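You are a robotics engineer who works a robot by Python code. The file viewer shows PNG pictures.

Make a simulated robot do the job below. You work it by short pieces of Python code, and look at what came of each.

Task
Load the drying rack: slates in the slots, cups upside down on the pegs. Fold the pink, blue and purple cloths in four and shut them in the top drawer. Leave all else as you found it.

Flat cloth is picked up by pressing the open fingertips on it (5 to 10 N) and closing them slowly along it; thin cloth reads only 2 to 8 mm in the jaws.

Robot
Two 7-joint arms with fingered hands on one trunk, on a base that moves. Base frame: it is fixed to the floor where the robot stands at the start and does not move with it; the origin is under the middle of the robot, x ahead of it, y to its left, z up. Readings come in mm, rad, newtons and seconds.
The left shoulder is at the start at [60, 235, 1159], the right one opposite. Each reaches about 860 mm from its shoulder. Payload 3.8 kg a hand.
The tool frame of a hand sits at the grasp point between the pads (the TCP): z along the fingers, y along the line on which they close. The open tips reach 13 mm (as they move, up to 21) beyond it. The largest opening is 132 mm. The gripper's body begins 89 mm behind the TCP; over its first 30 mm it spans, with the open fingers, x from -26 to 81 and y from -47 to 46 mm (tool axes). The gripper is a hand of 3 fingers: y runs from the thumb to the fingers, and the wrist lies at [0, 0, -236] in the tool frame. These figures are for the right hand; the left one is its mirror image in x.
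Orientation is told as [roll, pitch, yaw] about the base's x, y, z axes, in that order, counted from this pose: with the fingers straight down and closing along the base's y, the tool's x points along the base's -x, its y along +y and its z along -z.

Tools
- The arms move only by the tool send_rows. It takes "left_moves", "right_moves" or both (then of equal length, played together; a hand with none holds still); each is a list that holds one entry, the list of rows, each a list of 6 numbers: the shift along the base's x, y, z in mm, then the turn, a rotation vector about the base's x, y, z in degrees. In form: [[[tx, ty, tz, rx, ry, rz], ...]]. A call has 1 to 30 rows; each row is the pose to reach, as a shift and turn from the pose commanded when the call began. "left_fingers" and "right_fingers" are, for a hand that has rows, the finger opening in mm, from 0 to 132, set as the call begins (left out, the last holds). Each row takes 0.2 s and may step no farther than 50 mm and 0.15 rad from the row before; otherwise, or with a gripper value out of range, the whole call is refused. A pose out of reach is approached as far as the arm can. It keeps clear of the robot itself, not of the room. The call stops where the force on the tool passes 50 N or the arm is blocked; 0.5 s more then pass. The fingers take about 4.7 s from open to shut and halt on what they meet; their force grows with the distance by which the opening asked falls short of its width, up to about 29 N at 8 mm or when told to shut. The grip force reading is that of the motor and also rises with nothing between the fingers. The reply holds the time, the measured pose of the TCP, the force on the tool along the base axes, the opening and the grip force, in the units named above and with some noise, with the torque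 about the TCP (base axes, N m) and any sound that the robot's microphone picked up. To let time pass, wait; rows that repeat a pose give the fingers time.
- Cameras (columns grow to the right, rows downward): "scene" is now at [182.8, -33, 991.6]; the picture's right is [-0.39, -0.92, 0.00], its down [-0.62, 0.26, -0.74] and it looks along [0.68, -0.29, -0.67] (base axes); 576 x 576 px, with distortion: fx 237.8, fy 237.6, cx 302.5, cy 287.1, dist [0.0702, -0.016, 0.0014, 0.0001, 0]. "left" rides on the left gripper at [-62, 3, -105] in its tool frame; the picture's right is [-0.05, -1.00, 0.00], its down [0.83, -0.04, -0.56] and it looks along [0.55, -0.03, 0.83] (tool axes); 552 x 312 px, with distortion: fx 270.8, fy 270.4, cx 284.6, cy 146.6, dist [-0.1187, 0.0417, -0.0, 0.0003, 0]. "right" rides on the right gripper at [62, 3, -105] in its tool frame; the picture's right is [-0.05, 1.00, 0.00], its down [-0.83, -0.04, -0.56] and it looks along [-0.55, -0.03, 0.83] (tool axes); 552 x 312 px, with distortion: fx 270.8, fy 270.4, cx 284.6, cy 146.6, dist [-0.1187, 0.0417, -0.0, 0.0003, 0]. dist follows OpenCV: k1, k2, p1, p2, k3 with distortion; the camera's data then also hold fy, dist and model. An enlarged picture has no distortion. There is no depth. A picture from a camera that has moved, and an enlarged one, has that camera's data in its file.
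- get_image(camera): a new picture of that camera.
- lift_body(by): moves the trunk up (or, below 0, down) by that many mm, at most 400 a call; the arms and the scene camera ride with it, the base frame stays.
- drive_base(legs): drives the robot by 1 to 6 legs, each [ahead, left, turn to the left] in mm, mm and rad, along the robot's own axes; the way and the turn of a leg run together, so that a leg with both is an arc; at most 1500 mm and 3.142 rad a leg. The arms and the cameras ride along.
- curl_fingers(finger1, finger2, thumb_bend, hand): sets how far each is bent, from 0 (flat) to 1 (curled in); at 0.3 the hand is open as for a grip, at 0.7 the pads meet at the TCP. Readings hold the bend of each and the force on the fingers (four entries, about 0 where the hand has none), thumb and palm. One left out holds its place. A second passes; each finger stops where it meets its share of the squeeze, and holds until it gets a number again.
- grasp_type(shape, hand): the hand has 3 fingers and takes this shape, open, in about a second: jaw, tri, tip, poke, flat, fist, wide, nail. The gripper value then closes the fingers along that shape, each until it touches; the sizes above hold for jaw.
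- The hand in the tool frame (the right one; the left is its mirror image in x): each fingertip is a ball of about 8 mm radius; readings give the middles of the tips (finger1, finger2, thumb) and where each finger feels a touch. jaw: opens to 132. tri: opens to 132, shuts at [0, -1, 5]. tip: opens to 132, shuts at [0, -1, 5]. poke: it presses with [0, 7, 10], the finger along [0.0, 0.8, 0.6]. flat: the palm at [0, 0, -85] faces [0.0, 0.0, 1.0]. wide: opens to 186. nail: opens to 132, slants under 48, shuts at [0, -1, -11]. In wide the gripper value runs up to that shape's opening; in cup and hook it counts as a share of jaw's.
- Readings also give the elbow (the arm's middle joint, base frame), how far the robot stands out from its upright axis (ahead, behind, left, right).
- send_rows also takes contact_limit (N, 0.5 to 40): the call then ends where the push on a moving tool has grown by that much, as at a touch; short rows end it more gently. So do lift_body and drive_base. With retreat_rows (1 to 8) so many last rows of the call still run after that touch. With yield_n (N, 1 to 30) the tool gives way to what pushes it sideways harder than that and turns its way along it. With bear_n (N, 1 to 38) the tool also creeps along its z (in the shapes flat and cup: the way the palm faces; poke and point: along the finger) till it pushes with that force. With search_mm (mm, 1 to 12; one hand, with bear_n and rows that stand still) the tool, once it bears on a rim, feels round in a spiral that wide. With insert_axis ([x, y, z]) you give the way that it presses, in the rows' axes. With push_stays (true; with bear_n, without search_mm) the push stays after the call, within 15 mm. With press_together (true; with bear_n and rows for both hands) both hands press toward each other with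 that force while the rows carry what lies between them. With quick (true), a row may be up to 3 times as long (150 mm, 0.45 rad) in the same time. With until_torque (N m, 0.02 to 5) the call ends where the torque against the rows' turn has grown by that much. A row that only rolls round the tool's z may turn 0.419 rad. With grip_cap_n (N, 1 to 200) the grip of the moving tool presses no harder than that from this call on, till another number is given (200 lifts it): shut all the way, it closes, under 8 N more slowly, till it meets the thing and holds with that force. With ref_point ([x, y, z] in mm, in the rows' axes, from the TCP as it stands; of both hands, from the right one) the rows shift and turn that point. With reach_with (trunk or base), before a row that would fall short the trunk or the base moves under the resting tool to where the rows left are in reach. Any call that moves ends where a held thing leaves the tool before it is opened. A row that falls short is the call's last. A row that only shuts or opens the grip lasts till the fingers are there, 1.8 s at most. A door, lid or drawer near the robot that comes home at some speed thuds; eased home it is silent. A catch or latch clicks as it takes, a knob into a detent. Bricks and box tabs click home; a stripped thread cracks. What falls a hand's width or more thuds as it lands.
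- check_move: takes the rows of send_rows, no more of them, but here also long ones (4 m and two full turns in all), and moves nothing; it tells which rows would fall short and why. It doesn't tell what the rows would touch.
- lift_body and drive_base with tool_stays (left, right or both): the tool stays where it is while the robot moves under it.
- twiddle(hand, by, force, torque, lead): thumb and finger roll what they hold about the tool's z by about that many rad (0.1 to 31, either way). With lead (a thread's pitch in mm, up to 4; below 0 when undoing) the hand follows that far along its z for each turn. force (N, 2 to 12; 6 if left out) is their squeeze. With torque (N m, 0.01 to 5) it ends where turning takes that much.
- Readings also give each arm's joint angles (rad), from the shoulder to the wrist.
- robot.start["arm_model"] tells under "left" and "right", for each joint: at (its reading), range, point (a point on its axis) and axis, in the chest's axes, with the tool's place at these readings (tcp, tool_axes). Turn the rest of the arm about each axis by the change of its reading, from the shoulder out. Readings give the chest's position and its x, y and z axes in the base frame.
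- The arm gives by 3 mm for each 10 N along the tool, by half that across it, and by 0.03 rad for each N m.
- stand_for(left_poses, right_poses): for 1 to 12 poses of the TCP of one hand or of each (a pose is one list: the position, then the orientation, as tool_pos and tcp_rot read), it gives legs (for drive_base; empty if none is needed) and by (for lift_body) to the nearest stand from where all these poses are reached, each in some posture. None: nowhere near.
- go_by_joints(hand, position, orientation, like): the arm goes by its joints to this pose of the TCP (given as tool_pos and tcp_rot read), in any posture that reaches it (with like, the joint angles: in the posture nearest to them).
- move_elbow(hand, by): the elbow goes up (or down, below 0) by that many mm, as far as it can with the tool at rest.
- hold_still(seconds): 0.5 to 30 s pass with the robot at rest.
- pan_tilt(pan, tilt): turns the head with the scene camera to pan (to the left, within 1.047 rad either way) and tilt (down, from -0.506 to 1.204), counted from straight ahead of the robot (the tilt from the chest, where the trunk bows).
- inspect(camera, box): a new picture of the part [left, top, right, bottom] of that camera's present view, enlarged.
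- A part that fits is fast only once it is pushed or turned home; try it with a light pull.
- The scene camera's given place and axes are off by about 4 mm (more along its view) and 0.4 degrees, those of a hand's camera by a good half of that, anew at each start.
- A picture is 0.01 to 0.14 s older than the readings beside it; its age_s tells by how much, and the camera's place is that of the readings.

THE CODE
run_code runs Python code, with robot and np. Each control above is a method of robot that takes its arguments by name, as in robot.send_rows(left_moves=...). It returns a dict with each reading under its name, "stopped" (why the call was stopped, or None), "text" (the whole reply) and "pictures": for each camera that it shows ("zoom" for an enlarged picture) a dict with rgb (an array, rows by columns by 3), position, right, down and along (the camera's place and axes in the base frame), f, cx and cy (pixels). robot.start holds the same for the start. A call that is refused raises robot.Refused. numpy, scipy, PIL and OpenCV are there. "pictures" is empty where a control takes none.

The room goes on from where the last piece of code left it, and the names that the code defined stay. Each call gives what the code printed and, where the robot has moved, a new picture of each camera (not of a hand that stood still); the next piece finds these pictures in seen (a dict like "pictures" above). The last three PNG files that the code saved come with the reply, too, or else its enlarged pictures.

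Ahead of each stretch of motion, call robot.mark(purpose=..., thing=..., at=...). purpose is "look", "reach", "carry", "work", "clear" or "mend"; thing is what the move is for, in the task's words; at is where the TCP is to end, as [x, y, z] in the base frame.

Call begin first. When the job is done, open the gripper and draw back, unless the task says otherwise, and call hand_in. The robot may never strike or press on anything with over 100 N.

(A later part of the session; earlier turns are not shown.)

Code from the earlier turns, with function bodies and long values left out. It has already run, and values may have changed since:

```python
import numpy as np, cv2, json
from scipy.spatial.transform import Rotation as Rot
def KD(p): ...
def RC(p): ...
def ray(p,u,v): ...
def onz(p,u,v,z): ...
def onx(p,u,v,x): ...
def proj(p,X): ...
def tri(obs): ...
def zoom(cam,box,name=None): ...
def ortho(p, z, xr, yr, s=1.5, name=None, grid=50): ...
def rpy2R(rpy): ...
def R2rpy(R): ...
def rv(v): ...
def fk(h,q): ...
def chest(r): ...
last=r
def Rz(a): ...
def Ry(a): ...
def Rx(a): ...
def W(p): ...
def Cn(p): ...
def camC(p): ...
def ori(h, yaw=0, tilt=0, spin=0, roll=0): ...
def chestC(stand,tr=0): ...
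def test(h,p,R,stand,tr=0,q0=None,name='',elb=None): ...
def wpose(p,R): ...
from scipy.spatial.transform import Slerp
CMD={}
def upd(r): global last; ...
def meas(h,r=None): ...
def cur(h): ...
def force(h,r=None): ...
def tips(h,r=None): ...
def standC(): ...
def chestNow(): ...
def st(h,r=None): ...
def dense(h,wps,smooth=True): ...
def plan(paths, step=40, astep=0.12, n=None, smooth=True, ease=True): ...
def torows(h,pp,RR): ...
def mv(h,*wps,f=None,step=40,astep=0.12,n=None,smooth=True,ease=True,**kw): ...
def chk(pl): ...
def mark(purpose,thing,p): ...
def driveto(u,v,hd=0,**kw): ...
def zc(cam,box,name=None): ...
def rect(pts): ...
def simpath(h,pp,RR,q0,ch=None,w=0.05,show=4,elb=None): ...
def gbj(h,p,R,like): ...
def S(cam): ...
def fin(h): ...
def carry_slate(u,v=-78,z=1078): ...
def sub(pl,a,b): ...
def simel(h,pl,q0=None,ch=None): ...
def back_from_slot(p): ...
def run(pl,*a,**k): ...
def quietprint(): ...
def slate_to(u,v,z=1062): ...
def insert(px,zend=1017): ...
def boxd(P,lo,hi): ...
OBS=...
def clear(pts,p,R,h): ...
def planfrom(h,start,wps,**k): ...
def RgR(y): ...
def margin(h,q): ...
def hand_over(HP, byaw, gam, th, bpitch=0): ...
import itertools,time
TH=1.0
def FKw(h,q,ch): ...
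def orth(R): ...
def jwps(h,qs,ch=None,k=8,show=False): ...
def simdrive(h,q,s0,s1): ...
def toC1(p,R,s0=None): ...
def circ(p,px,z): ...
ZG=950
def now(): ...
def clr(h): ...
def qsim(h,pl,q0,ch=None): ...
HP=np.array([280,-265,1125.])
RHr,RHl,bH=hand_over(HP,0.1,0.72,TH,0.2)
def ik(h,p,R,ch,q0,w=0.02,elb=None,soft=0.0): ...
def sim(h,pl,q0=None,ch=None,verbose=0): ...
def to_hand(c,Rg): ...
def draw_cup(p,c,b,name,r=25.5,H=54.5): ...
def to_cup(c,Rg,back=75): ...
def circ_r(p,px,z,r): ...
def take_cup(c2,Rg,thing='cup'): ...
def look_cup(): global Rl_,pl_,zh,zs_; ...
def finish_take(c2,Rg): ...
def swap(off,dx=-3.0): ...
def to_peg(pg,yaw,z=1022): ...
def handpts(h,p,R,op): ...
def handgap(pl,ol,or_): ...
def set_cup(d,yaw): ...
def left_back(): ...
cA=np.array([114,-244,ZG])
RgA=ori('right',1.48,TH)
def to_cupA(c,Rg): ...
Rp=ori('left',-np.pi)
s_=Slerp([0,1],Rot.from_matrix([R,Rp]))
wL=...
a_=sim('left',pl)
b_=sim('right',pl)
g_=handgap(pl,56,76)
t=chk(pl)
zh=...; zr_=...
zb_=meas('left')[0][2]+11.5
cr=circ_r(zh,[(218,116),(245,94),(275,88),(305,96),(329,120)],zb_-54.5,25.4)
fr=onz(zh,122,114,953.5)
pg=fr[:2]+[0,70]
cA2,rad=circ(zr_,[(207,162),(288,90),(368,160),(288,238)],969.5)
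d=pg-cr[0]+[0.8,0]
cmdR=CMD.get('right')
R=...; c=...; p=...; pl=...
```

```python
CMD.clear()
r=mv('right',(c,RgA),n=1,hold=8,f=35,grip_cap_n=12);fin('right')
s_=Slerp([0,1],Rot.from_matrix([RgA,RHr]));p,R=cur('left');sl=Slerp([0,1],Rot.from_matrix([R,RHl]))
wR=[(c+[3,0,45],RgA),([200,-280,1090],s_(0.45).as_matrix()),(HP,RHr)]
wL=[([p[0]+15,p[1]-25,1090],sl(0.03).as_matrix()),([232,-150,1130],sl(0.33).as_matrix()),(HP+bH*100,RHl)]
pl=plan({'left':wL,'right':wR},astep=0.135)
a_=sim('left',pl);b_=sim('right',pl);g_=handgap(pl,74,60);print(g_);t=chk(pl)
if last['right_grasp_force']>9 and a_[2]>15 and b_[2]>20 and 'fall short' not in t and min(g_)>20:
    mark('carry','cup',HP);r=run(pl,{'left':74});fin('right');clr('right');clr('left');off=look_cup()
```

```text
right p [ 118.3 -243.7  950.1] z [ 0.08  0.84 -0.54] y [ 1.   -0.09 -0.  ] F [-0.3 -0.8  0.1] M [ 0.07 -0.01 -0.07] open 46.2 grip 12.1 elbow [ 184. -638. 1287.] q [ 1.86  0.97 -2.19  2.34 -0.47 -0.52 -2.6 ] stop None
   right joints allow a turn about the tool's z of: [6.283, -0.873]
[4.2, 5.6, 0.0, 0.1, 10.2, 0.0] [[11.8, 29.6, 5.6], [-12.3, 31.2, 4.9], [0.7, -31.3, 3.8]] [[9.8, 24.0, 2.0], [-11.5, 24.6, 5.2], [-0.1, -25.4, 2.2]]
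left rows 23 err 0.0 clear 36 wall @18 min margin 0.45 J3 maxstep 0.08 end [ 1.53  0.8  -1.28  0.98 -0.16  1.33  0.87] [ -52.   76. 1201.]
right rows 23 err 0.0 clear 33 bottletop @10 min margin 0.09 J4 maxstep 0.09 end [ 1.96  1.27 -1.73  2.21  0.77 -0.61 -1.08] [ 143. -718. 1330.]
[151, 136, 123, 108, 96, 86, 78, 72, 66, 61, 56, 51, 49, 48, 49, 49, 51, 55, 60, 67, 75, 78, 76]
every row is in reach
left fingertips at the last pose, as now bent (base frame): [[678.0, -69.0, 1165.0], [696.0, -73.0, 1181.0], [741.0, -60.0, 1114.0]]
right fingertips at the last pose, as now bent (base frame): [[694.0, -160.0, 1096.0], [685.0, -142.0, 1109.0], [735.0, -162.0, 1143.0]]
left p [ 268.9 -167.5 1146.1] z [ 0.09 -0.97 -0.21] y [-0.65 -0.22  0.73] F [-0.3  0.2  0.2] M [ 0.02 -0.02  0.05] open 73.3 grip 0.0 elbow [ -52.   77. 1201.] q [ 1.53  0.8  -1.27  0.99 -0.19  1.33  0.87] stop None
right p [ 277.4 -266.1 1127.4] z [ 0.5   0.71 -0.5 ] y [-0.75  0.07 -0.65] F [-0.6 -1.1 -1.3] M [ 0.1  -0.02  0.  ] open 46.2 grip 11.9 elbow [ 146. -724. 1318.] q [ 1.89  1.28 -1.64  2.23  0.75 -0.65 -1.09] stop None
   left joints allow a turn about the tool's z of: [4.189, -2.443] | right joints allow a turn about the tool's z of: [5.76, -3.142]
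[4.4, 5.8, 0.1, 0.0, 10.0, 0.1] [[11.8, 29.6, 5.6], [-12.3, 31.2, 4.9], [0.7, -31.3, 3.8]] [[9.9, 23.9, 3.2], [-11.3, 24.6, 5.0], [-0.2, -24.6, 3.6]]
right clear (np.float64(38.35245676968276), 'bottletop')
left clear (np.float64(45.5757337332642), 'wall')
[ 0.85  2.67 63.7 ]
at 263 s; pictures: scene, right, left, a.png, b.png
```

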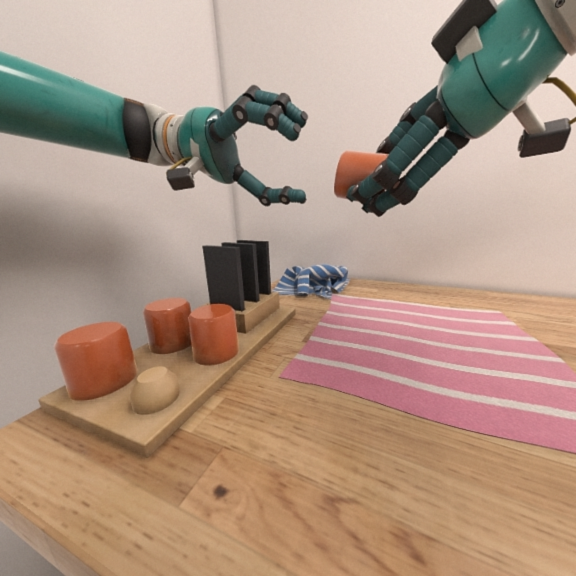

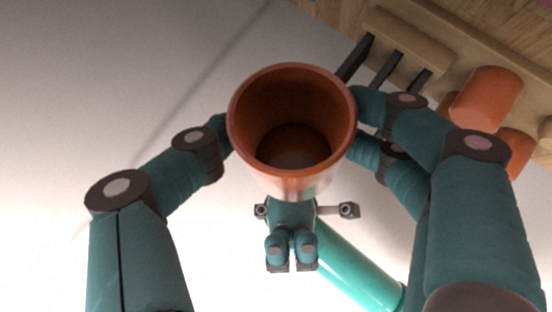

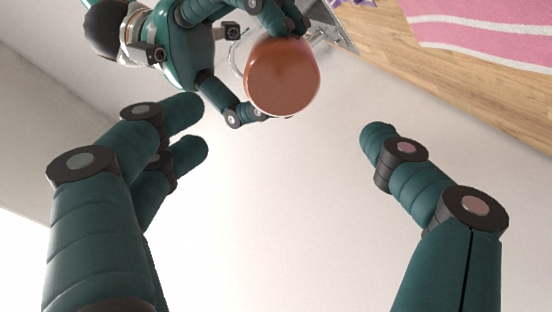

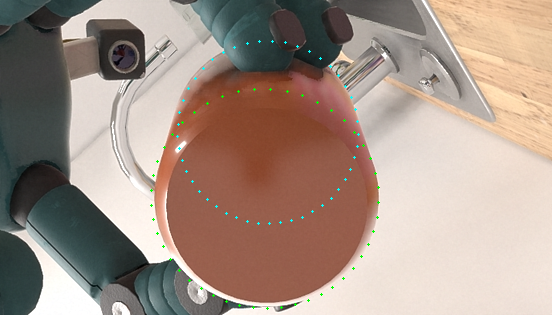

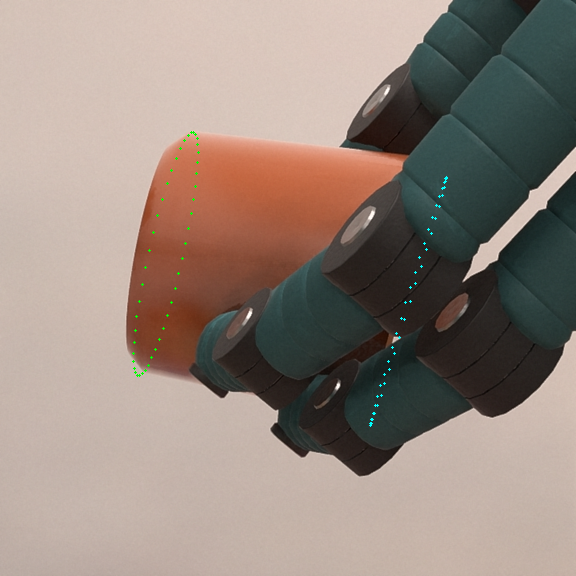

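```python
ok=swap(off,-3.5)
YP=-np.pi+0.62
p,R=cur('left');Rp=ori('left',YP);s_=Slerp([0,1],Rot.from_matrix([R,Rp]))
wL=[(p+bH*30+[-4,0,0],s_(0.1).as_matrix()),([205,-180,1118],s_(0.65).as_matrix()),([105,-120,1085],s_(0.97).as_matrix()),([88.5,-107.5,1022],Rp)]
p,R=cur('right');RwR=ori('right',-np.pi/2+0.35);sr=Slerp([0,1],Rot.from_matrix([R,RwR]))
wR=[(p-R[:,2]*25-bH*30,sr(0.05).as_matrix()),([265,-370,1095],sr(0.5).as_matrix()),([255,-400,1060],sr(0.9).as_matrix()),([250,-405,1045],RwR)]
pl=plan({'left':wL,'right':wR},astep=0.135)
a_=sim('left',pl);b_=sim('right',pl);g_=handgap(pl,56,76);print(g_);t=chk(pl)
if ok and a_[2]>15 and b_[2]>20 and 'fall short' not in t and min(g_)>15:
    mark('carry','cup',[88.5,-107.5,970])
    r=run(pl,{'right':60});fin('left');clr('left');clr('right')
    zh=zc('left',[190,0,380,210],'b.png');zs_=zc('scene',[70,250,230,430],'c.png')
```

```text
left joints allow a turn about the tool's z of: [4.363, -2.618]
left p [ 272.3 -241.6 1130.8] z [ 0.09 -0.98 -0.2 ] y [-0.64 -0.21  0.74] F [1.7 0.2 0.1] M [ 0.03 -0.04  0.04] open 44.6 grip 12.0 elbow [ -39.   62. 1196.] q [ 1.54  0.74 -1.31  1.13 -0.16  1.13  0.87] stop None
   left joints allow a turn about the tool's z of: [4.363, -2.618]
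[4.8, 4.6, 0.1, 0.0, 11.4, 0.0] [[-12.1, 28.5, 5.2], [11.9, 29.5, 4.3], [0.0, -30.7, 3.8]] [[-10.0, 23.2, 4.8], [8.3, 23.2, 4.6], [-1.4, -25.0, 4.0]]
   right joints allow a turn about the tool's z of: [5.76, -3.142]
[5.5, 4.7, 0.1, 0.0, 10.4, 0.0] [[-12.1, 28.5, 5.2], [11.9, 29.5, 4.3], [0.0, -30.7, 3.8]] [[-9.8, 24.0, 5.7], [9.7, 22.8, 4.4], [-1.5, -24.5, 4.2]]
left rows 17 err 0.0 clear 25 wall @3 min margin 0.21 J3 maxstep 0.15 end [ 2.47  0.87 -2.36  2.   -0.84  0.85  2.79] [-120.    8. 1439.]
right rows 17 err 0.0 clear 44 bottletop @0 min margin 0.21 J4 maxstep 0.16 end [ 2.07  1.14 -1.84  1.84  2.   -1.29 -2.18] [ 149. -677. 1353.]
[35, 66, 80, 91, 100, 108, 114, 121, 129, 140, 153, 167, 184, 199, 210, 223, 230]
every row is in reach
left fingertips at the last pose, as now bent (base frame): [[547.0, -6.0, 1016.0], [568.0, 5.0, 1016.0], [529.0, 52.0, 1016.0]]
right fingertips at the last pose, as now bent (base frame): [[620.0, -313.0, 1038.0], [615.0, -290.0, 1038.0], [707.0, -284.0, 1038.0]]
left p [  89.5 -106.8 1020.2] z [ 0.01  0.   -1.  ] y [ 0.59 -0.81  0.01] F [-0.1 -0.4 -0.7] M [ 0.08 -0.04  0.01] open 44.2 grip 12.1 elbow [-120.   -3. 1446.] q [ 2.5   0.84 -2.41  2.   -0.81  0.8   2.77] stop None
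right p [ 251.1 -405.  1043.9] z [ 0.01 -0.   -1.  ] y [-0.94 -0.34 -0.01] F [ 0.1  0.  -0.1] M [-0.01  0.03 -0.01] open 60.1 grip 0.1 elbow [ 146. -674. 1361.] q [ 2.11  1.13 -1.9   1.84  2.01 -1.25 -2.18] stop None
   left joints allow a turn about the tool's z of: [6.109, -0.349] | right joints allow a turn about the tool's z of: [5.411, -0.873]
[5.7, 4.9, 0.1, 0.0, 10.4, 0.0] [[-12.3, 29.8, 4.9], [11.9, 29.5, 4.3], [0.0, -30.7, 3.8]] [[-9.8, 24.3, 6.0], [9.1, 23.4, 4.6], [-1.2, -24.8, 4.8]]
left clear (np.float64(103.83814559570837), 'slates')
right clear (np.float64(72.77351525470826), 'bottletop')
at 271 s; pictures: scene, right, left, b.png, c.png
```

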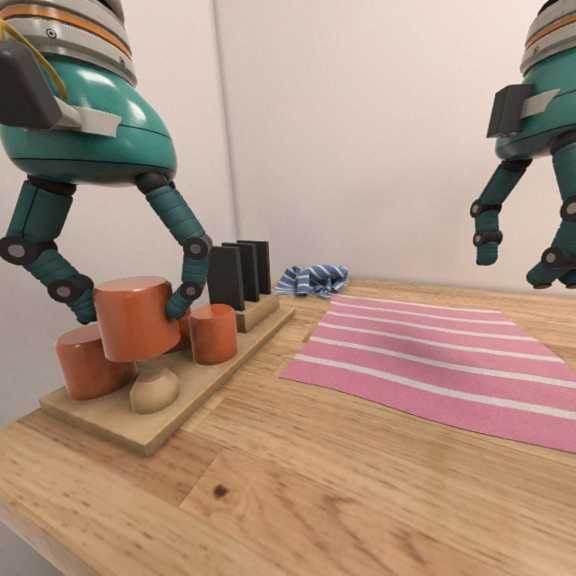

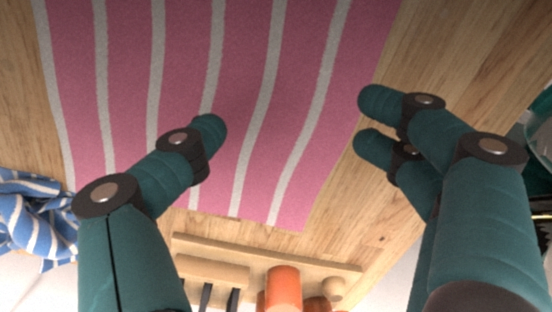

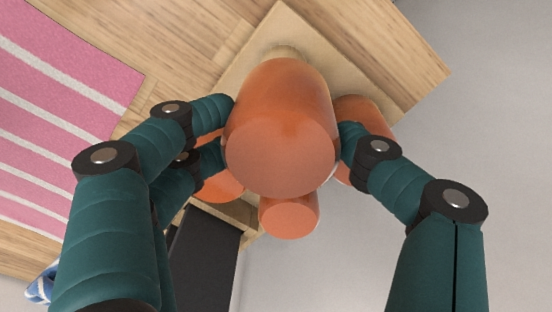

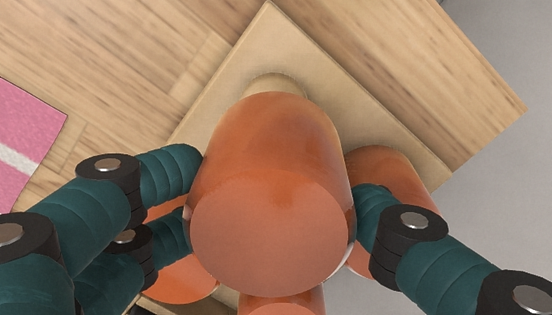

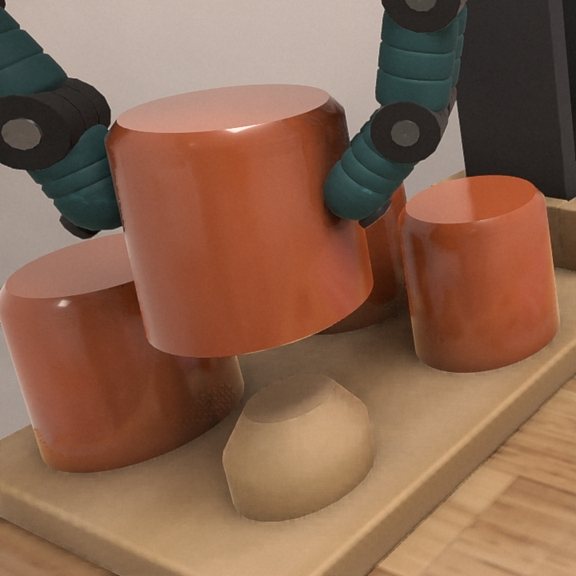

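```python
zb_=meas('left')[0][2]+12
cr=circ_r(zh,[(218,118),(245,97),(275,91),(305,99),(329,122)],zb_-54.5,25.4);print('rim',cr)
pg=circ_r(zh,[(244,92),(256,78),(276,73),(294,79),(306,95)],926,20.5);print('peg',pg)
d=np.array([92,-107.])-cr[0]+[0.4,0];print(d)
if np.abs(d).max()<8:
  z=set_cup(d,YP)
  if z<973:
    mark('clear','cup',meas('left')[0]+[0,0,60]);r=mv('left',(None,None),n=1,hold=1,f=63)
    CMD.clear();p,R=meas('left');r=mv('left',(p+[0,0,75],R),step=25)
    zs_=zc('scene',[30,220,320,460],'c.png')
```

```text
rim (array([  93.02, -105.92]), np.float64(0.4))
peg (array([  94.53, -104.67]), np.float64(1.2))
[-0.62 -1.08]
   left joints allow a turn about the tool's z of: [6.109, -0.349]
left p [  89.7 -107.5  964. ] z [ 0.01 -0.01 -1.  ] y [ 0.58 -0.81  0.01] F [0.  0.  2.7] M [-0.04 -0.07  0.01] open 44.9 grip 12.4 elbow [ -87.  -10. 1423.] q [ 2.4   0.76 -2.45  2.01 -0.87  0.66  2.81] stop None
   left joints allow a turn about the tool's z of: [6.109, -0.349]
[5.9, 5.3, 0.1, 0.0, 10.8, 0.1] [[-11.8, 28.6, 4.9], [12.4, 29.5, 3.6], [0.0, -30.7, 3.8]] [[-9.9, 23.5, 5.2], [10.0, 23.0, 3.9], [-0.7, -24.7, 4.0]]
left p [  88.9 -108.   962.9] z [ 0.01 -0.   -1.  ] y [ 0.58 -0.81  0.01] F [-0.1 -0.2  0. ] M [ 0.04 -0.02  0.  ] open 62.7 grip 0.1 elbow [ -86.  -11. 1423.] q [ 2.4   0.76 -2.45  2.01 -0.87  0.65  2.81] stop None
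   left joints allow a turn about the tool's z of: [6.109, -0.349]
left p [  87.4 -108.4 1037.9] z [ 0. -0. -1.] y [ 0.58 -0.81  0.  ] F [-0.1  0.2 -0.1] M [-0.01 -0.04  0.01] open 62.7 grip 0.0 elbow [-129.   -1. 1452.] q [ 2.53  0.86 -2.4   2.   -0.77  0.85  2.74] stop None
   left joints allow a turn about the tool's z of: [6.109, -0.349]
at 277 s; pictures: scene, left, c.png
```

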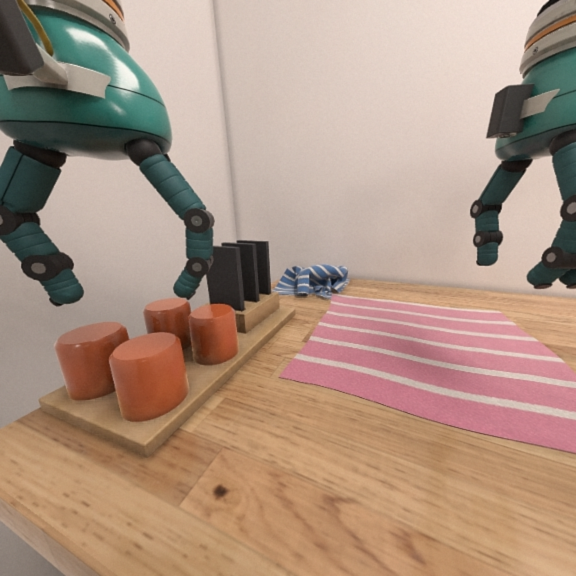

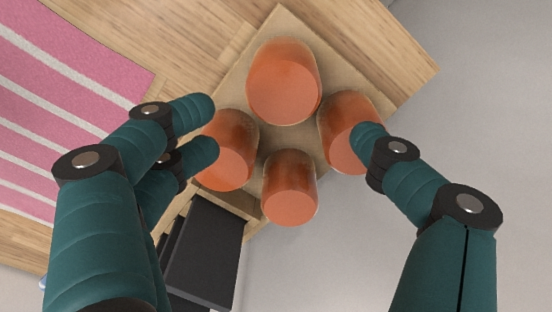

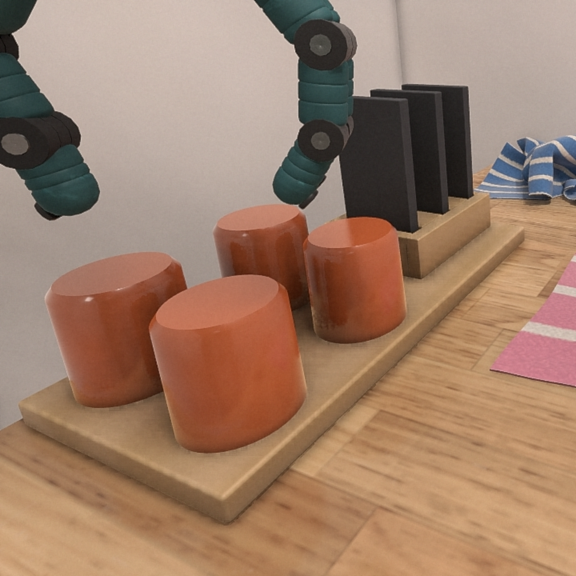

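```python
OBS['cups']=([60,-135,915],[195,-12,982])
K1=(-238,-348,0.0)
simdrive('left',last['left_joint angles'],standC(),K1);simdrive('right',last['right_joint angles'],standC(),K1)
mark('reach','pink cloth',[200,-475,928])
r=driveto(*K1);st('left');st('right')
AY=0.06
RLc=ori('left',np.pi/2+AY);RRc=ori('right',-np.pi/2+AY)
pl=plan({'left':[([200,-225,1010],RLc)],'right':[([215,-472,1010],RRc)]},astep=0.14)
a_=sim('left',pl);b_=sim('right',pl);print(handgap(pl,46,46));t=chk(pl)
if a_[2]>15 and b_[2]>15 and 'fall short' not in t: r=run(pl,{'left':44,'right':44})
upd(robot.pan_tilt(pan=0.0,tilt=0.4));
```

```text
left drive clear (np.float64(90.6739435458638), 'slates') end [ 149. -208. 1030.]
right drive clear (np.float64(62.86267114419087), 'bottletop') end [ 200. -543. 1035.]
stand [-237.74 -347.67    0.01] None [510.0, 280.0, 380.0, 490.0]
left p [ 147.1 -207.2 1038.3] z [ 0. -0. -1.] y [ 0.27 -0.96  0.  ] F [-0.1 -0.1 -0.1] M [ 0.01 -0.03  0.01] open 62.7 grip 0.0 elbow [ -21.  -32. 1452.] q [ 2.53  0.86 -2.4   2.   -0.77  0.86  2.74] stop None
right p [ 199.7 -542.1 1043.6] z [ 0. -0. -1.] y [-1.    0.01 -0.  ] F [ 0.1 -0.3 -0.2] M [0.03 0.01 0.  ] open 60.1 grip 0.0 elbow [   9. -758. 1360.] q [ 2.11  1.13 -1.9   1.83  2.02 -1.26 -2.19] stop None
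left rows 15 err 0.0 clear 76 slates @14 min margin 0.22 J3 maxstep 0.13 end [ 2.15  0.9  -1.99  1.78 -1.06  1.1   1.1 ] [  39.   -4. 1368.]
right rows 15 err 0.0 clear 66 bottletop @0 min margin 0.67 J3 maxstep 0.02 end [ 2.05  0.92 -1.87  1.73  2.01 -1.19 -2.15] [  52. -702. 1345.]
[227, 221, 214, 208, 202, 198, 195, 192, 187, 181, 174, 168, 161, 155, 151]
every row is in reach
left fingertips at the last pose, as now bent (base frame): [[598.0, -92.0, 1012.0], [596.0, -116.0, 1012.0], [677.0, -111.0, 1013.0]]
right fingertips at the last pose, as now bent (base frame): [[576.0, -363.0, 1012.0], [578.0, -339.0, 1012.0], [654.0, -357.0, 1013.0]]
left p [ 200.1 -224.7 1017.6] z [ 0.01 -0.   -1.  ] y [-1.   -0.06 -0.01] F [-0.1 -0.5  0.3] M [ 0.08 -0.03  0.01] open 44.2 grip 0.1 elbow [  35.   -1. 1372.] q [ 2.16  0.91 -1.99  1.79 -1.06  1.1   1.1 ] stop None
right p [ 214.4 -471.7 1018.3] z [ 0.01  0.   -1.  ] y [-1.   -0.06 -0.01] F [-0.2 -0.2 -0.3] M [ 0.03 -0.04  0.  ] open 43.9 grip 0.1 elbow [  48. -704. 1349.] q [ 2.06  0.93 -1.86  1.74  2.01 -1.2  -2.14] stop None
   left joints allow a turn about the tool's z of: [4.189, -2.269] | right joints allow a turn about the tool's z of: [5.585, -0.873]
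at 283 s; pictures: scene, right, left
```

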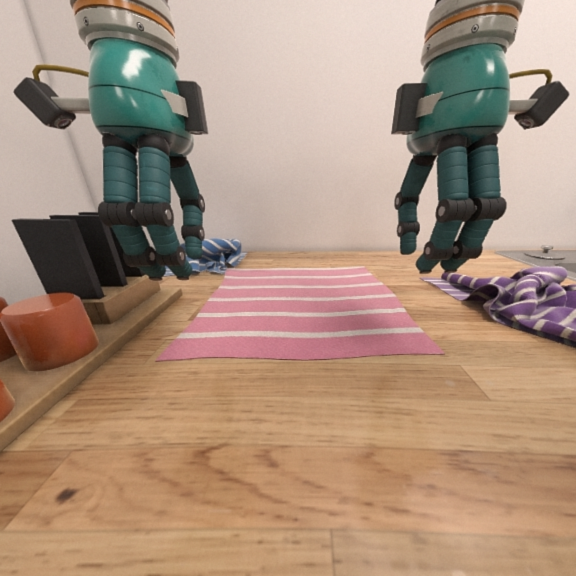

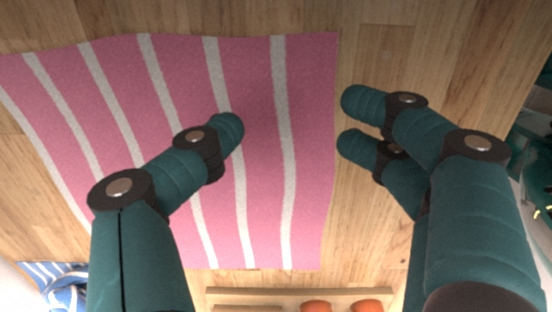

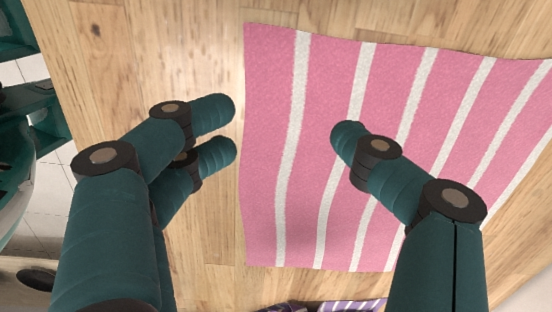

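```python
Lc=S('left');Rc=S('right');Sc=S('scene');ZC=916
print('L corner',onz(Lc,244,22,ZC),'edge',[onz(Lc,*uv,ZC)[:2] for uv in [(245,60),(245,100),(238,180),(245,265)]],'side',[onz(Lc,*uv,ZC)[:2] for uv in [(300,31),(370,42),(490,58)]])
print('R corner',onz(Rc,340,32,ZC),'edge',[onz(Rc,*uv,ZC)[:2] for uv in [(338,70),(336,110),(332,190),(319,269)]],'side',[onz(Rc,*uv,ZC)[:2] for uv in [(280,35),(210,37),(145,33),(30,53)]])
print('scene',[onz(Sc,*uv,ZC)[:2] for uv in [(157,361),(444,354),(228,269),(365,267)]])
print(last['chest position'],last['chest axes'])
```

```text
L corner [ 168.27 -197.51  916.  ] edge [array([ 170.27, -225.15]), array([ 171.67, -258.6 ]), array([ 167.69, -346.87]), array([ 178.87, -499.49])] side [array([ 208.95, -199.33]), array([ 262.16, -200.41]), array([ 363.8 , -197.93])]
R corner [ 175.05 -496.74  916.  ] edge [array([ 173.52, -468.11]), array([ 171.4 , -433.45]), array([ 165.05, -342.18]), array([ 165.9 , -195.06])] side [array([ 218.77, -493.77]), array([ 270.74, -492.42]), array([ 320.25, -496.35]), array([ 421.78, -483.27])]
scene [array([ 163.78, -197.59]), array([ 176.5 , -497.92]), array([ 462.13, -181.42]), array([ 478.24, -486.04])]
[162.8, -163.3, 1185.3] [[0.9842, -0.1403, -0.1078], [0.1411, 0.99, 0.0], [0.1067, -0.0152, 0.9942]]
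at 283 s; pictures: none, as the robot has not moved
```

```python
def mv2(wl,wr,f=None,step=40,astep=0.12,n=None,smooth=True,ease=True,check=True,**kw):
    pl=plan({'left':wl,'right':wr},step,astep,n,smooth,ease)
    if check:
        a=qsim('left',pl,None);b=qsim('right',pl,None);g=min(handgap(pl,last['left_opening'],last['right_opening']))
        if min(a[2],b[2])<10 or max(a[1],b[1])>3 or g<5:
            print('NOT RUN',a[3],b[3],g,sep='\n');raise RuntimeError('check failed')
    return run(pl,None if f is None else ({'left':f,'right':f} if np.isscalar(f) else f),**kw)
AY=0.02;RLc=ori('left',np.pi/2+AY);RRc=ori('right',-np.pi/2+AY)
gL=np.array([206,-219.]);gR=np.array([211.5,-475.])
CMD.clear();mark('reach','pink cloth',[*gR,928])
r=mv2([([*gL,934],RLc)],[([*gR,934],RRc)],step=25)
N=[(None,None)]
r=mv2(N,N,n=1,hold=6,bear_n=7,check=False);fin('left');fin('right')
mark('work','pink cloth',[*gR,928])
r=mv2(N,N,n=1,hold=9,bear_n=7,f=0,grip_cap_n=20,check=False);fin('left');fin('right')
zc('scene',[120,280,300,400],'a.png');zc('left',[170,50,400,220],'b.png');zc('right',[170,50,400,220],'c.png');
```

```text
left p [ 207.  -219.5  934.3] z [ 0.  0. -1.] y [-1.   -0.02 -0.  ] F [0.1 0.  0. ] M [0.01 0.   0.01] open 44.2 grip 0.2 elbow [  62.  -11. 1329.] q [ 2.02  0.84 -2.04  1.76 -1.18  0.97  1.1 ] stop None
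right p [ 212.5 -475.6  934.5] z [ 0. -0. -1.] y [-1.   -0.02 -0.  ] F [ 0.  -0.1  0.2] M [0.02 0.   0.  ] open 43.9 grip 0.1 elbow [  69. -696. 1311.] q [ 1.94  0.86 -1.94  1.75  1.9  -1.05 -2.06] stop None
   left joints allow a turn about the tool's z of: [4.189, -2.269] | right joints allow a turn about the tool's z of: [5.411, -0.873]
left p [ 206.5 -219.   927.8] z [ 0.    0.01 -1.  ] y [-1.   -0.02 -0.  ] F [-0.3  1.   8.2] M [ 0.02  0.09 -0.01] open 44.2 grip 0.1 elbow [  64.  -12. 1325.] q [ 2.    0.83 -2.04  1.76 -1.19  0.96  1.1 ] stop None
right p [ 212.8 -475.5  927.7] z [ 0. -0. -1.] y [-1.   -0.02 -0.  ] F [ 0.1 -1.3  7.8] M [0.03 0.15 0.01] open 43.9 grip 0.2 elbow [  71. -696. 1306.] q [ 1.93  0.86 -1.94  1.74  1.89 -1.04 -2.06] stop None
   left joints allow a turn about the tool's z of: [4.189, -2.269] | right joints allow a turn about the tool's z of: [5.411, -0.873]
[0.0, 0.1, 0.0, 0.1, 0.1, 0.0] [[-12.6, 30.0, 4.8], [11.9, 29.7, 4.4], [0.7, -31.3, 4.2]] None
[0.0, 0.1, 0.0, 0.0, 0.0, 0.0] [[12.0, 29.4, 4.9], [-12.8, 28.7, 4.7], [0.2, -31.4, 4.2]] None
left p [ 206.6 -220.2  928.4] z [ 0.  0. -1.] y [-1.   -0.02 -0.  ] F [-0.4 -1.5  6.3] M [ 0.04 -0.    0.  ] open 0.0 grip 19.6 elbow [  65.  -13. 1325.] q [ 2.01  0.83 -2.04  1.76 -1.2   0.96  1.1 ] stop None
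right p [ 212.8 -473.9  928. ] z [ 0.01 -0.   -1.  ] y [-1.   -0.02 -0.  ] F [-0.4  0.8  5.7] M [ 0.05 -0.03  0.  ] open 0.0 grip 20.3 elbow [  71. -696. 1306.] q [ 1.93  0.86 -1.94  1.74  1.88 -1.04 -2.05] stop None
   left joints allow a turn about the tool's z of: [4.189, -2.269] | right joints allow a turn about the tool's z of: [5.411, -0.873]
[0.1, 0.0, 0.1, 0.1, 0.0, 0.1] [[-12.8, 5.0, 5.9], [12.5, 4.7, 4.7], [0.5, -7.3, 4.2]] None
[0.1, 0.0, 0.0, 0.0, 0.1, 0.0] [[11.9, 3.5, 4.4], [-11.7, 5.2, 4.9], [-0.3, -7.2, 4.6]] None
at 291 s; pictures: scene, right, left, a.png, b.png, c.png
```

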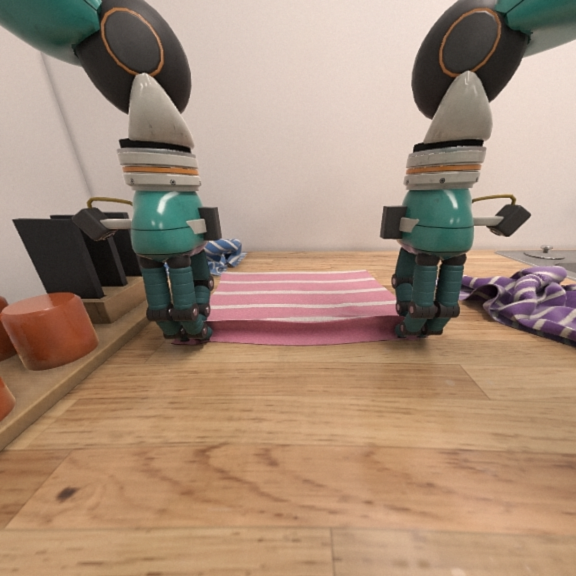

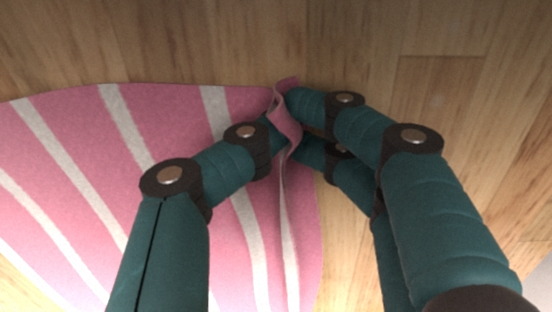

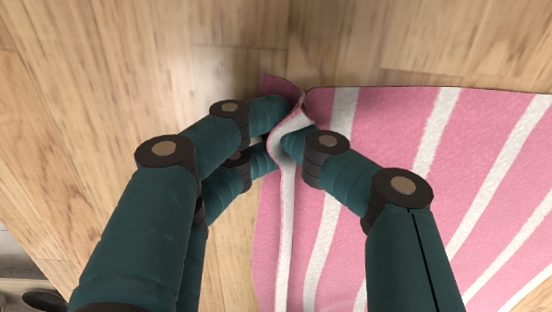

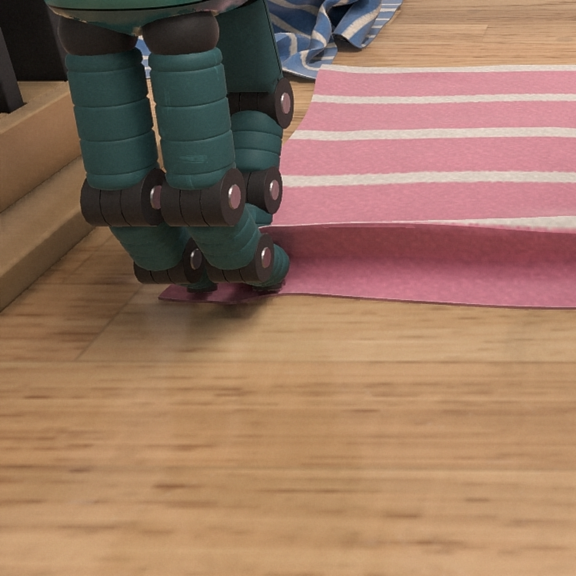

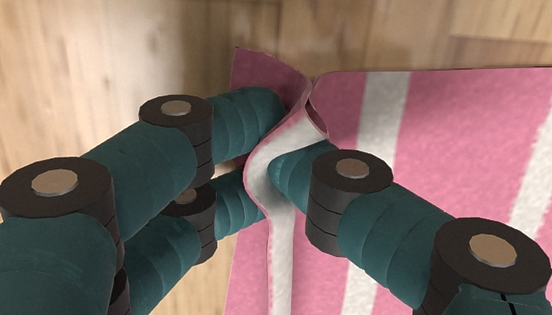

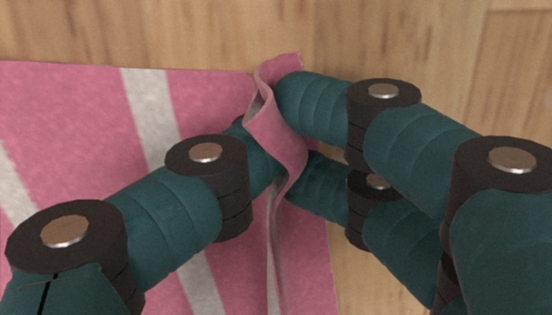

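```python
CMD.clear();pL=meas('left')[0];pR=meas('right')[0]
mark('work','pink cloth',[90,-475,945])
r=mv2([(pL+[-15,0,14],RLc),([88,-220,948],RLc)],[(pR+[-15,0,14],RRc),([90,-476,948],RRc)],step=25)
Sc=S('scene');ortho(Sc,ZC,(40,500),(-650,-100),1.6,'a.png');
```

```text
left p [  87.7 -220.1  944.3] z [ 0. -0. -1.] y [-1.   -0.02  0.  ] F [-0.2 -4.9  0.1] M [-0.01 -0.05 -0.01] open 0.0 grip 19.8 elbow [  34.    8. 1368.] q [ 2.15  0.94 -2.1   2.23 -1.36  0.87  1.48] stop None
right p [  89.5 -474.9  943.4] z [-0.  0. -1.] y [-1.   -0.02  0.  ] F [-0.1  4.5 -0.1] M [0.07 0.01 0.02] open 0.0 grip 20.2 elbow [  42. -722. 1343.] q [ 2.05  0.98 -1.97  2.23  1.73 -0.97 -1.67] stop None
   left joints allow a turn about the tool's z of: [4.538, -1.92] | right joints allow a turn about the tool's z of: [5.061, -1.222]
at 292 s; pictures: scene, right, left, a.png
```

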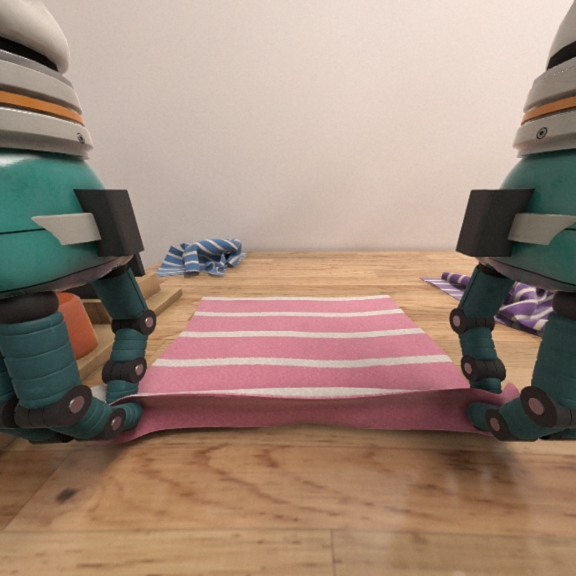

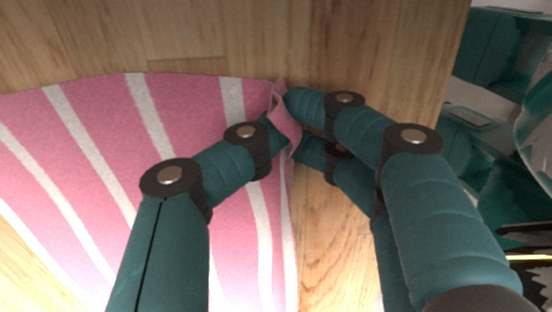

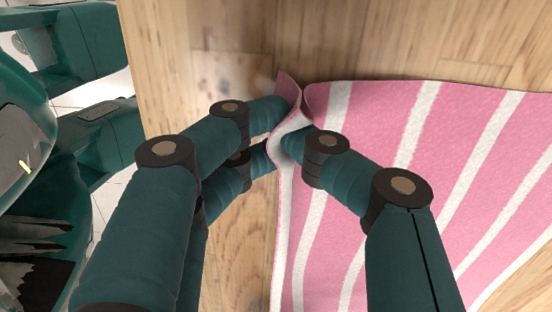

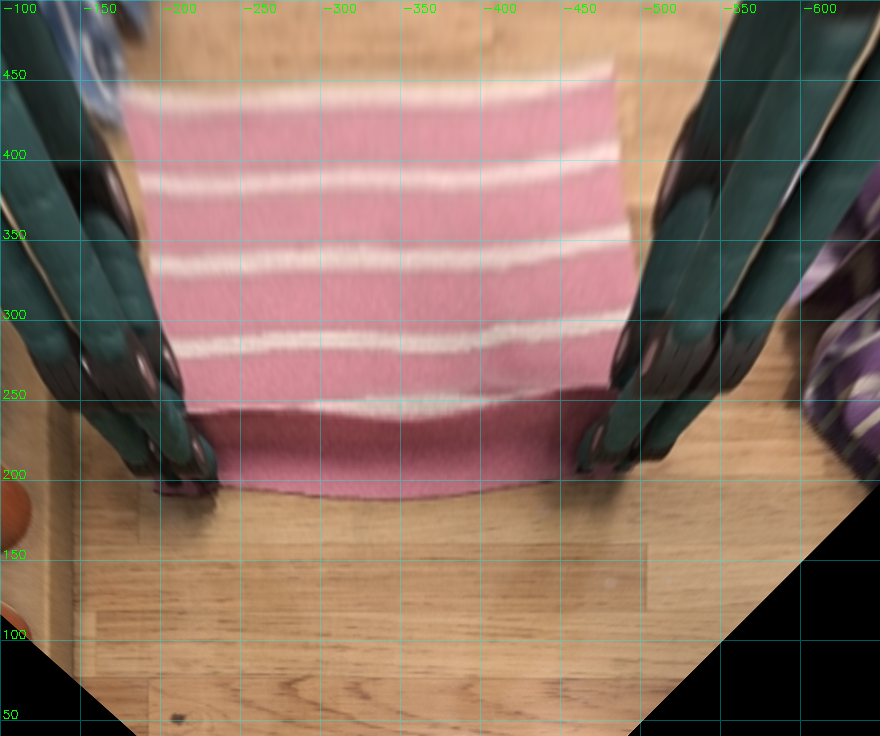

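```python
def G(cam): return camC(robot.get_image(camera=cam)['pictures'][cam])
zs_=zc('scene',[130,270,470,420],'b.png');ortho(zs_,ZC,(40,420),(-600,-100),1.8,'a.png')
Sc=S('scene');print([onz(Sc,*uv,ZC)[:2] for uv in [(202,297),(389,295)]]);print(last['chest position'])
```

```text
[array([ 317.37, -181.99]), array([ 326.83, -489.77])]
[163.0, -163.4, 1185.3]
at 293 s; pictures: b.png, a.png
```

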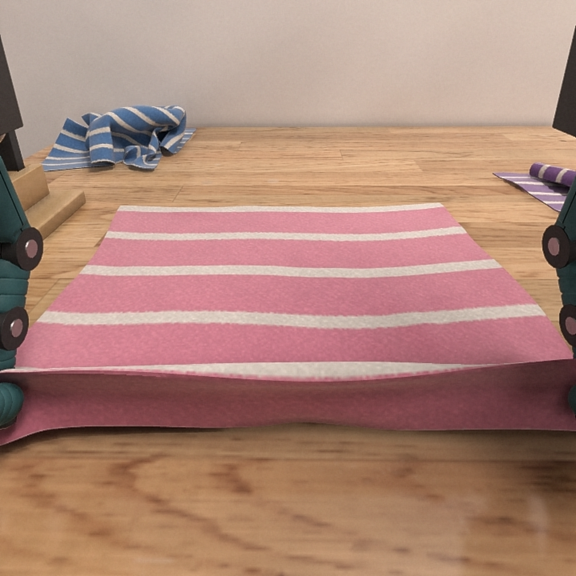

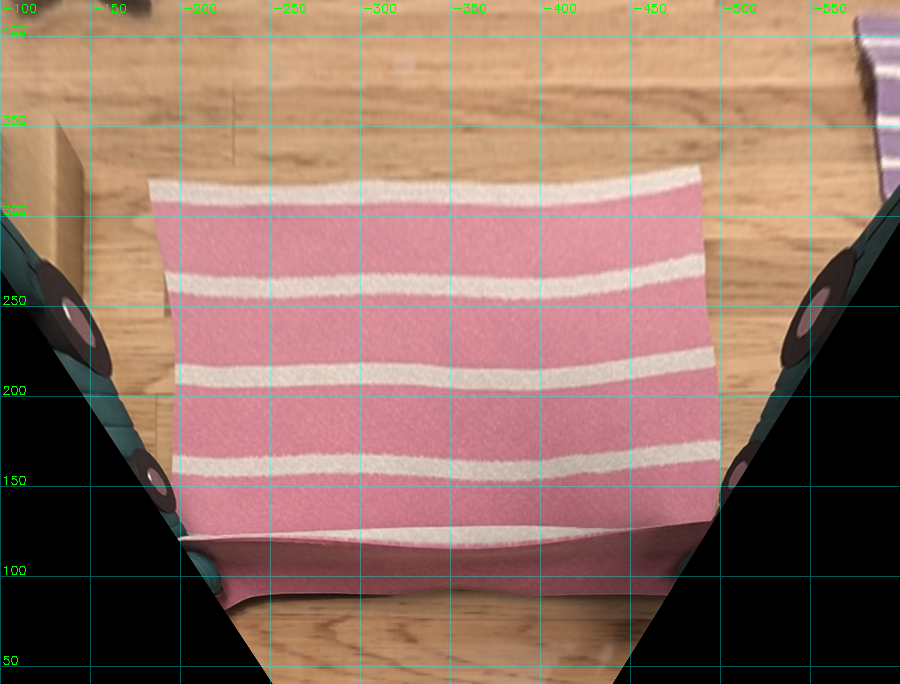

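```python
mark('work','pink cloth',[267,-462,932])
r=mv2([([120,-219,985],RLc),([175,-216,1003],RLc),([230,-212,980],RLc),([260,-210,934],RLc)],
      [([122,-471,985],RRc),([178,-468,1003],RRc),([235,-464,980],RRc),([267,-462,934],RRc)],step=22)
zs_=zc('scene',[130,240,470,400],'b.png')
```

```text
left p [ 260.1 -208.9  931.7] z [-0.01 -0.   -1.  ] y [-1.   -0.03  0.01] F [ 0.  -0.8  0.4] M [0. 0. 0.] open 0.0 grip 20.0 elbow [  75.  -19. 1304.] q [ 1.94  0.78 -2.    1.51 -1.11  1.06  0.91] stop None
right p [ 266.3 -463.   931.4] z [-0. -0. -1.] y [-1.   -0.02  0.  ] F [-0.1  0.6  0.2] M [ 0.03 -0.01  0.  ] open 0.0 grip 20.1 elbow [  86. -668. 1287.] q [ 1.88  0.75 -1.89  1.47  1.96 -1.12 -2.22] stop None
   left joints allow a turn about the tool's z of: [4.014, -2.443] | right joints allow a turn about the tool's z of: [5.585, -0.698]
at 295 s; pictures: scene, right, left, b.png
```

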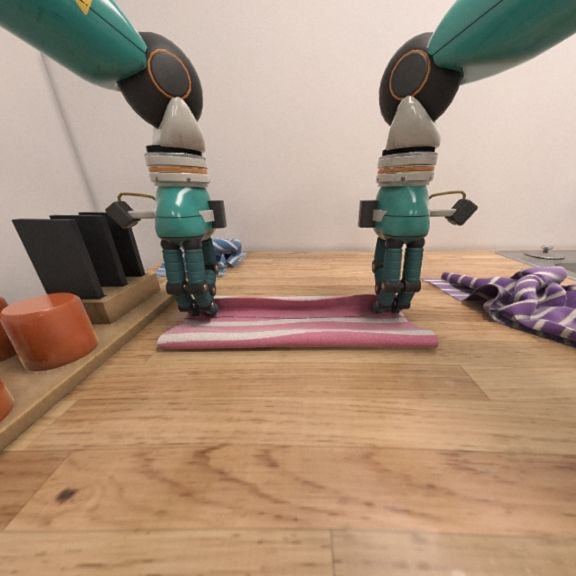

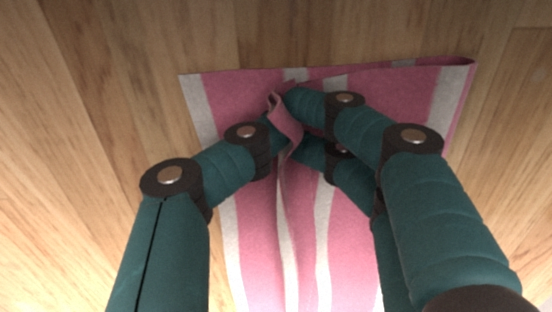

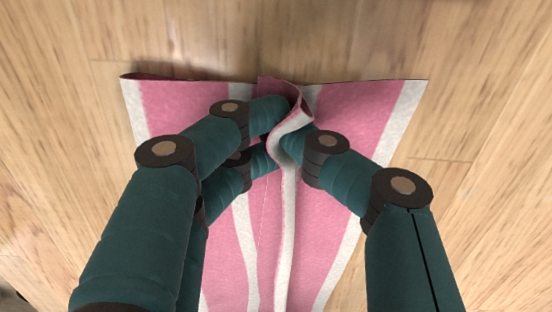

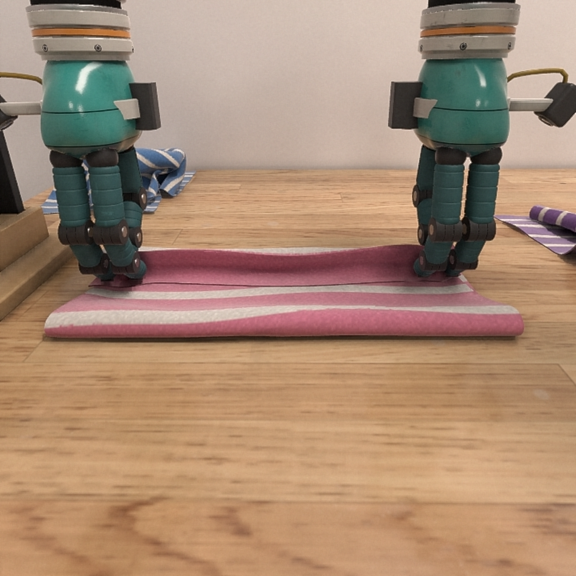

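```python
pL=cur('left')[0];pR=cur('right')[0]
r=mv2([(pL+[0,0,5],RLc)],[(pR+[0,0,5],RRc)],n=2,hold=6,f=56,check=False)
zs_=zc('scene',[130,240,470,400],'b.png')
```

```text
left p [ 260.  -208.8  936.5] z [-0.01 -0.   -1.  ] y [-1.   -0.03  0.01] F [-0.2 -0.2  0. ] M [ 0.03 -0.03  0.  ] open 55.8 grip 0.0 elbow [  74.  -19. 1307.] q [ 1.94  0.79 -1.99  1.52 -1.11  1.07  0.91] stop None
right p [ 266.4 -463.3  936.3] z [-0. -0. -1.] y [-1.   -0.02  0.  ] F [ 0.1  0.  -0.1] M [-0.01  0.02 -0.01] open 55.1 grip 0.0 elbow [  85. -669. 1290.] q [ 1.89  0.76 -1.89  1.47  1.97 -1.13 -2.22] stop None
   left joints allow a turn about the tool's z of: [4.014, -2.443] | right joints allow a turn about the tool's z of: [5.585, -0.698]
at 297 s; pictures: scene, right, left, b.png
```

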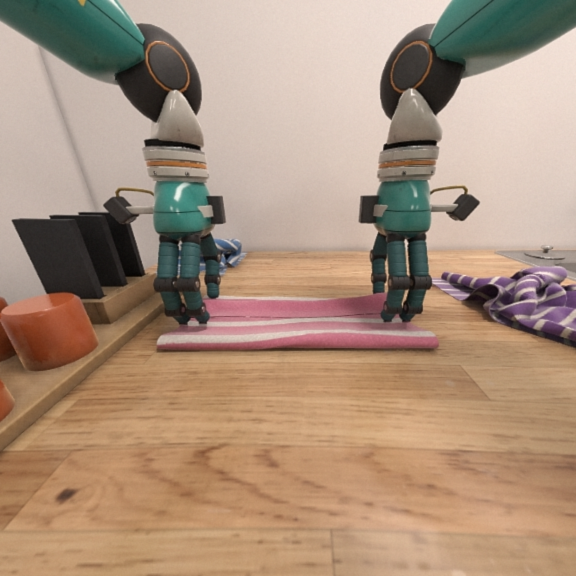

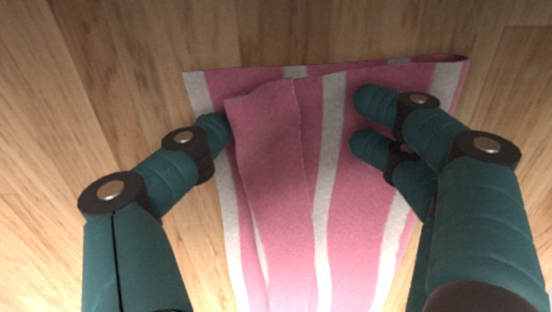

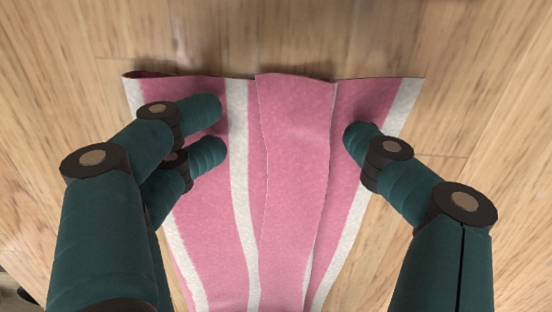

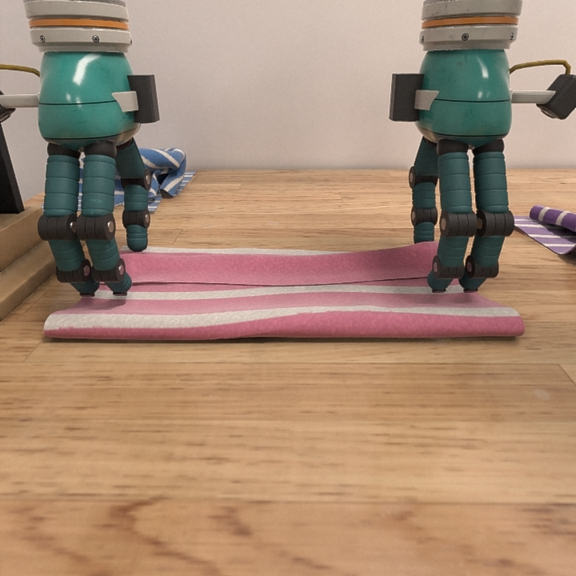

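```python
Lc=S('left');Rc=S('right')
print('L edge',[onz(Lc,*uv,921)[:2] for uv in [(256,75),(262,120),(268,170)]],'fold',[onz(Lc,*uv,924)[:2] for uv in [(336,85),(328,160)]],'far corner',onz(Lc,424,78,916)[:2],'foldline',onz(Lc,122,75,921)[:2])
print('R edge',[onz(Rc,*uv,921)[:2] for uv in [(292,79),(300,120),(305,170)]],'fold',[onz(Rc,*uv,926)[:2] for uv in [(225,99),(237,160)]],'far corner',onz(Rc,182,72,916)[:2],'foldline',onz(Rc,468,57,921)[:2])
zc('left',[200,50,400,190],'a.png');zc('right',[170,50,370,190],'b.png');zc('scene',[340,275,440,355],'c.png');
```

```text
L edge [array([ 244.99, -188.81]), array([ 248.56, -212.03]), array([ 252.99, -243.95])] fold [array([ 281.75, -189.49]), array([ 285.1 , -231.95])] far corner [ 326.32 -184.5 ] foldline [ 180.83 -192.64]
R edge [array([ 261.59, -482.38]), array([ 257.92, -460.87]), array([ 255.05, -428.79])] fold [array([ 292.74, -475.68]), array([ 291.54, -440.69])] far corner [ 314.08 -486.33] foldline [ 180.24 -491.91]
at 297 s; pictures: a.png, b.png, c.png
```

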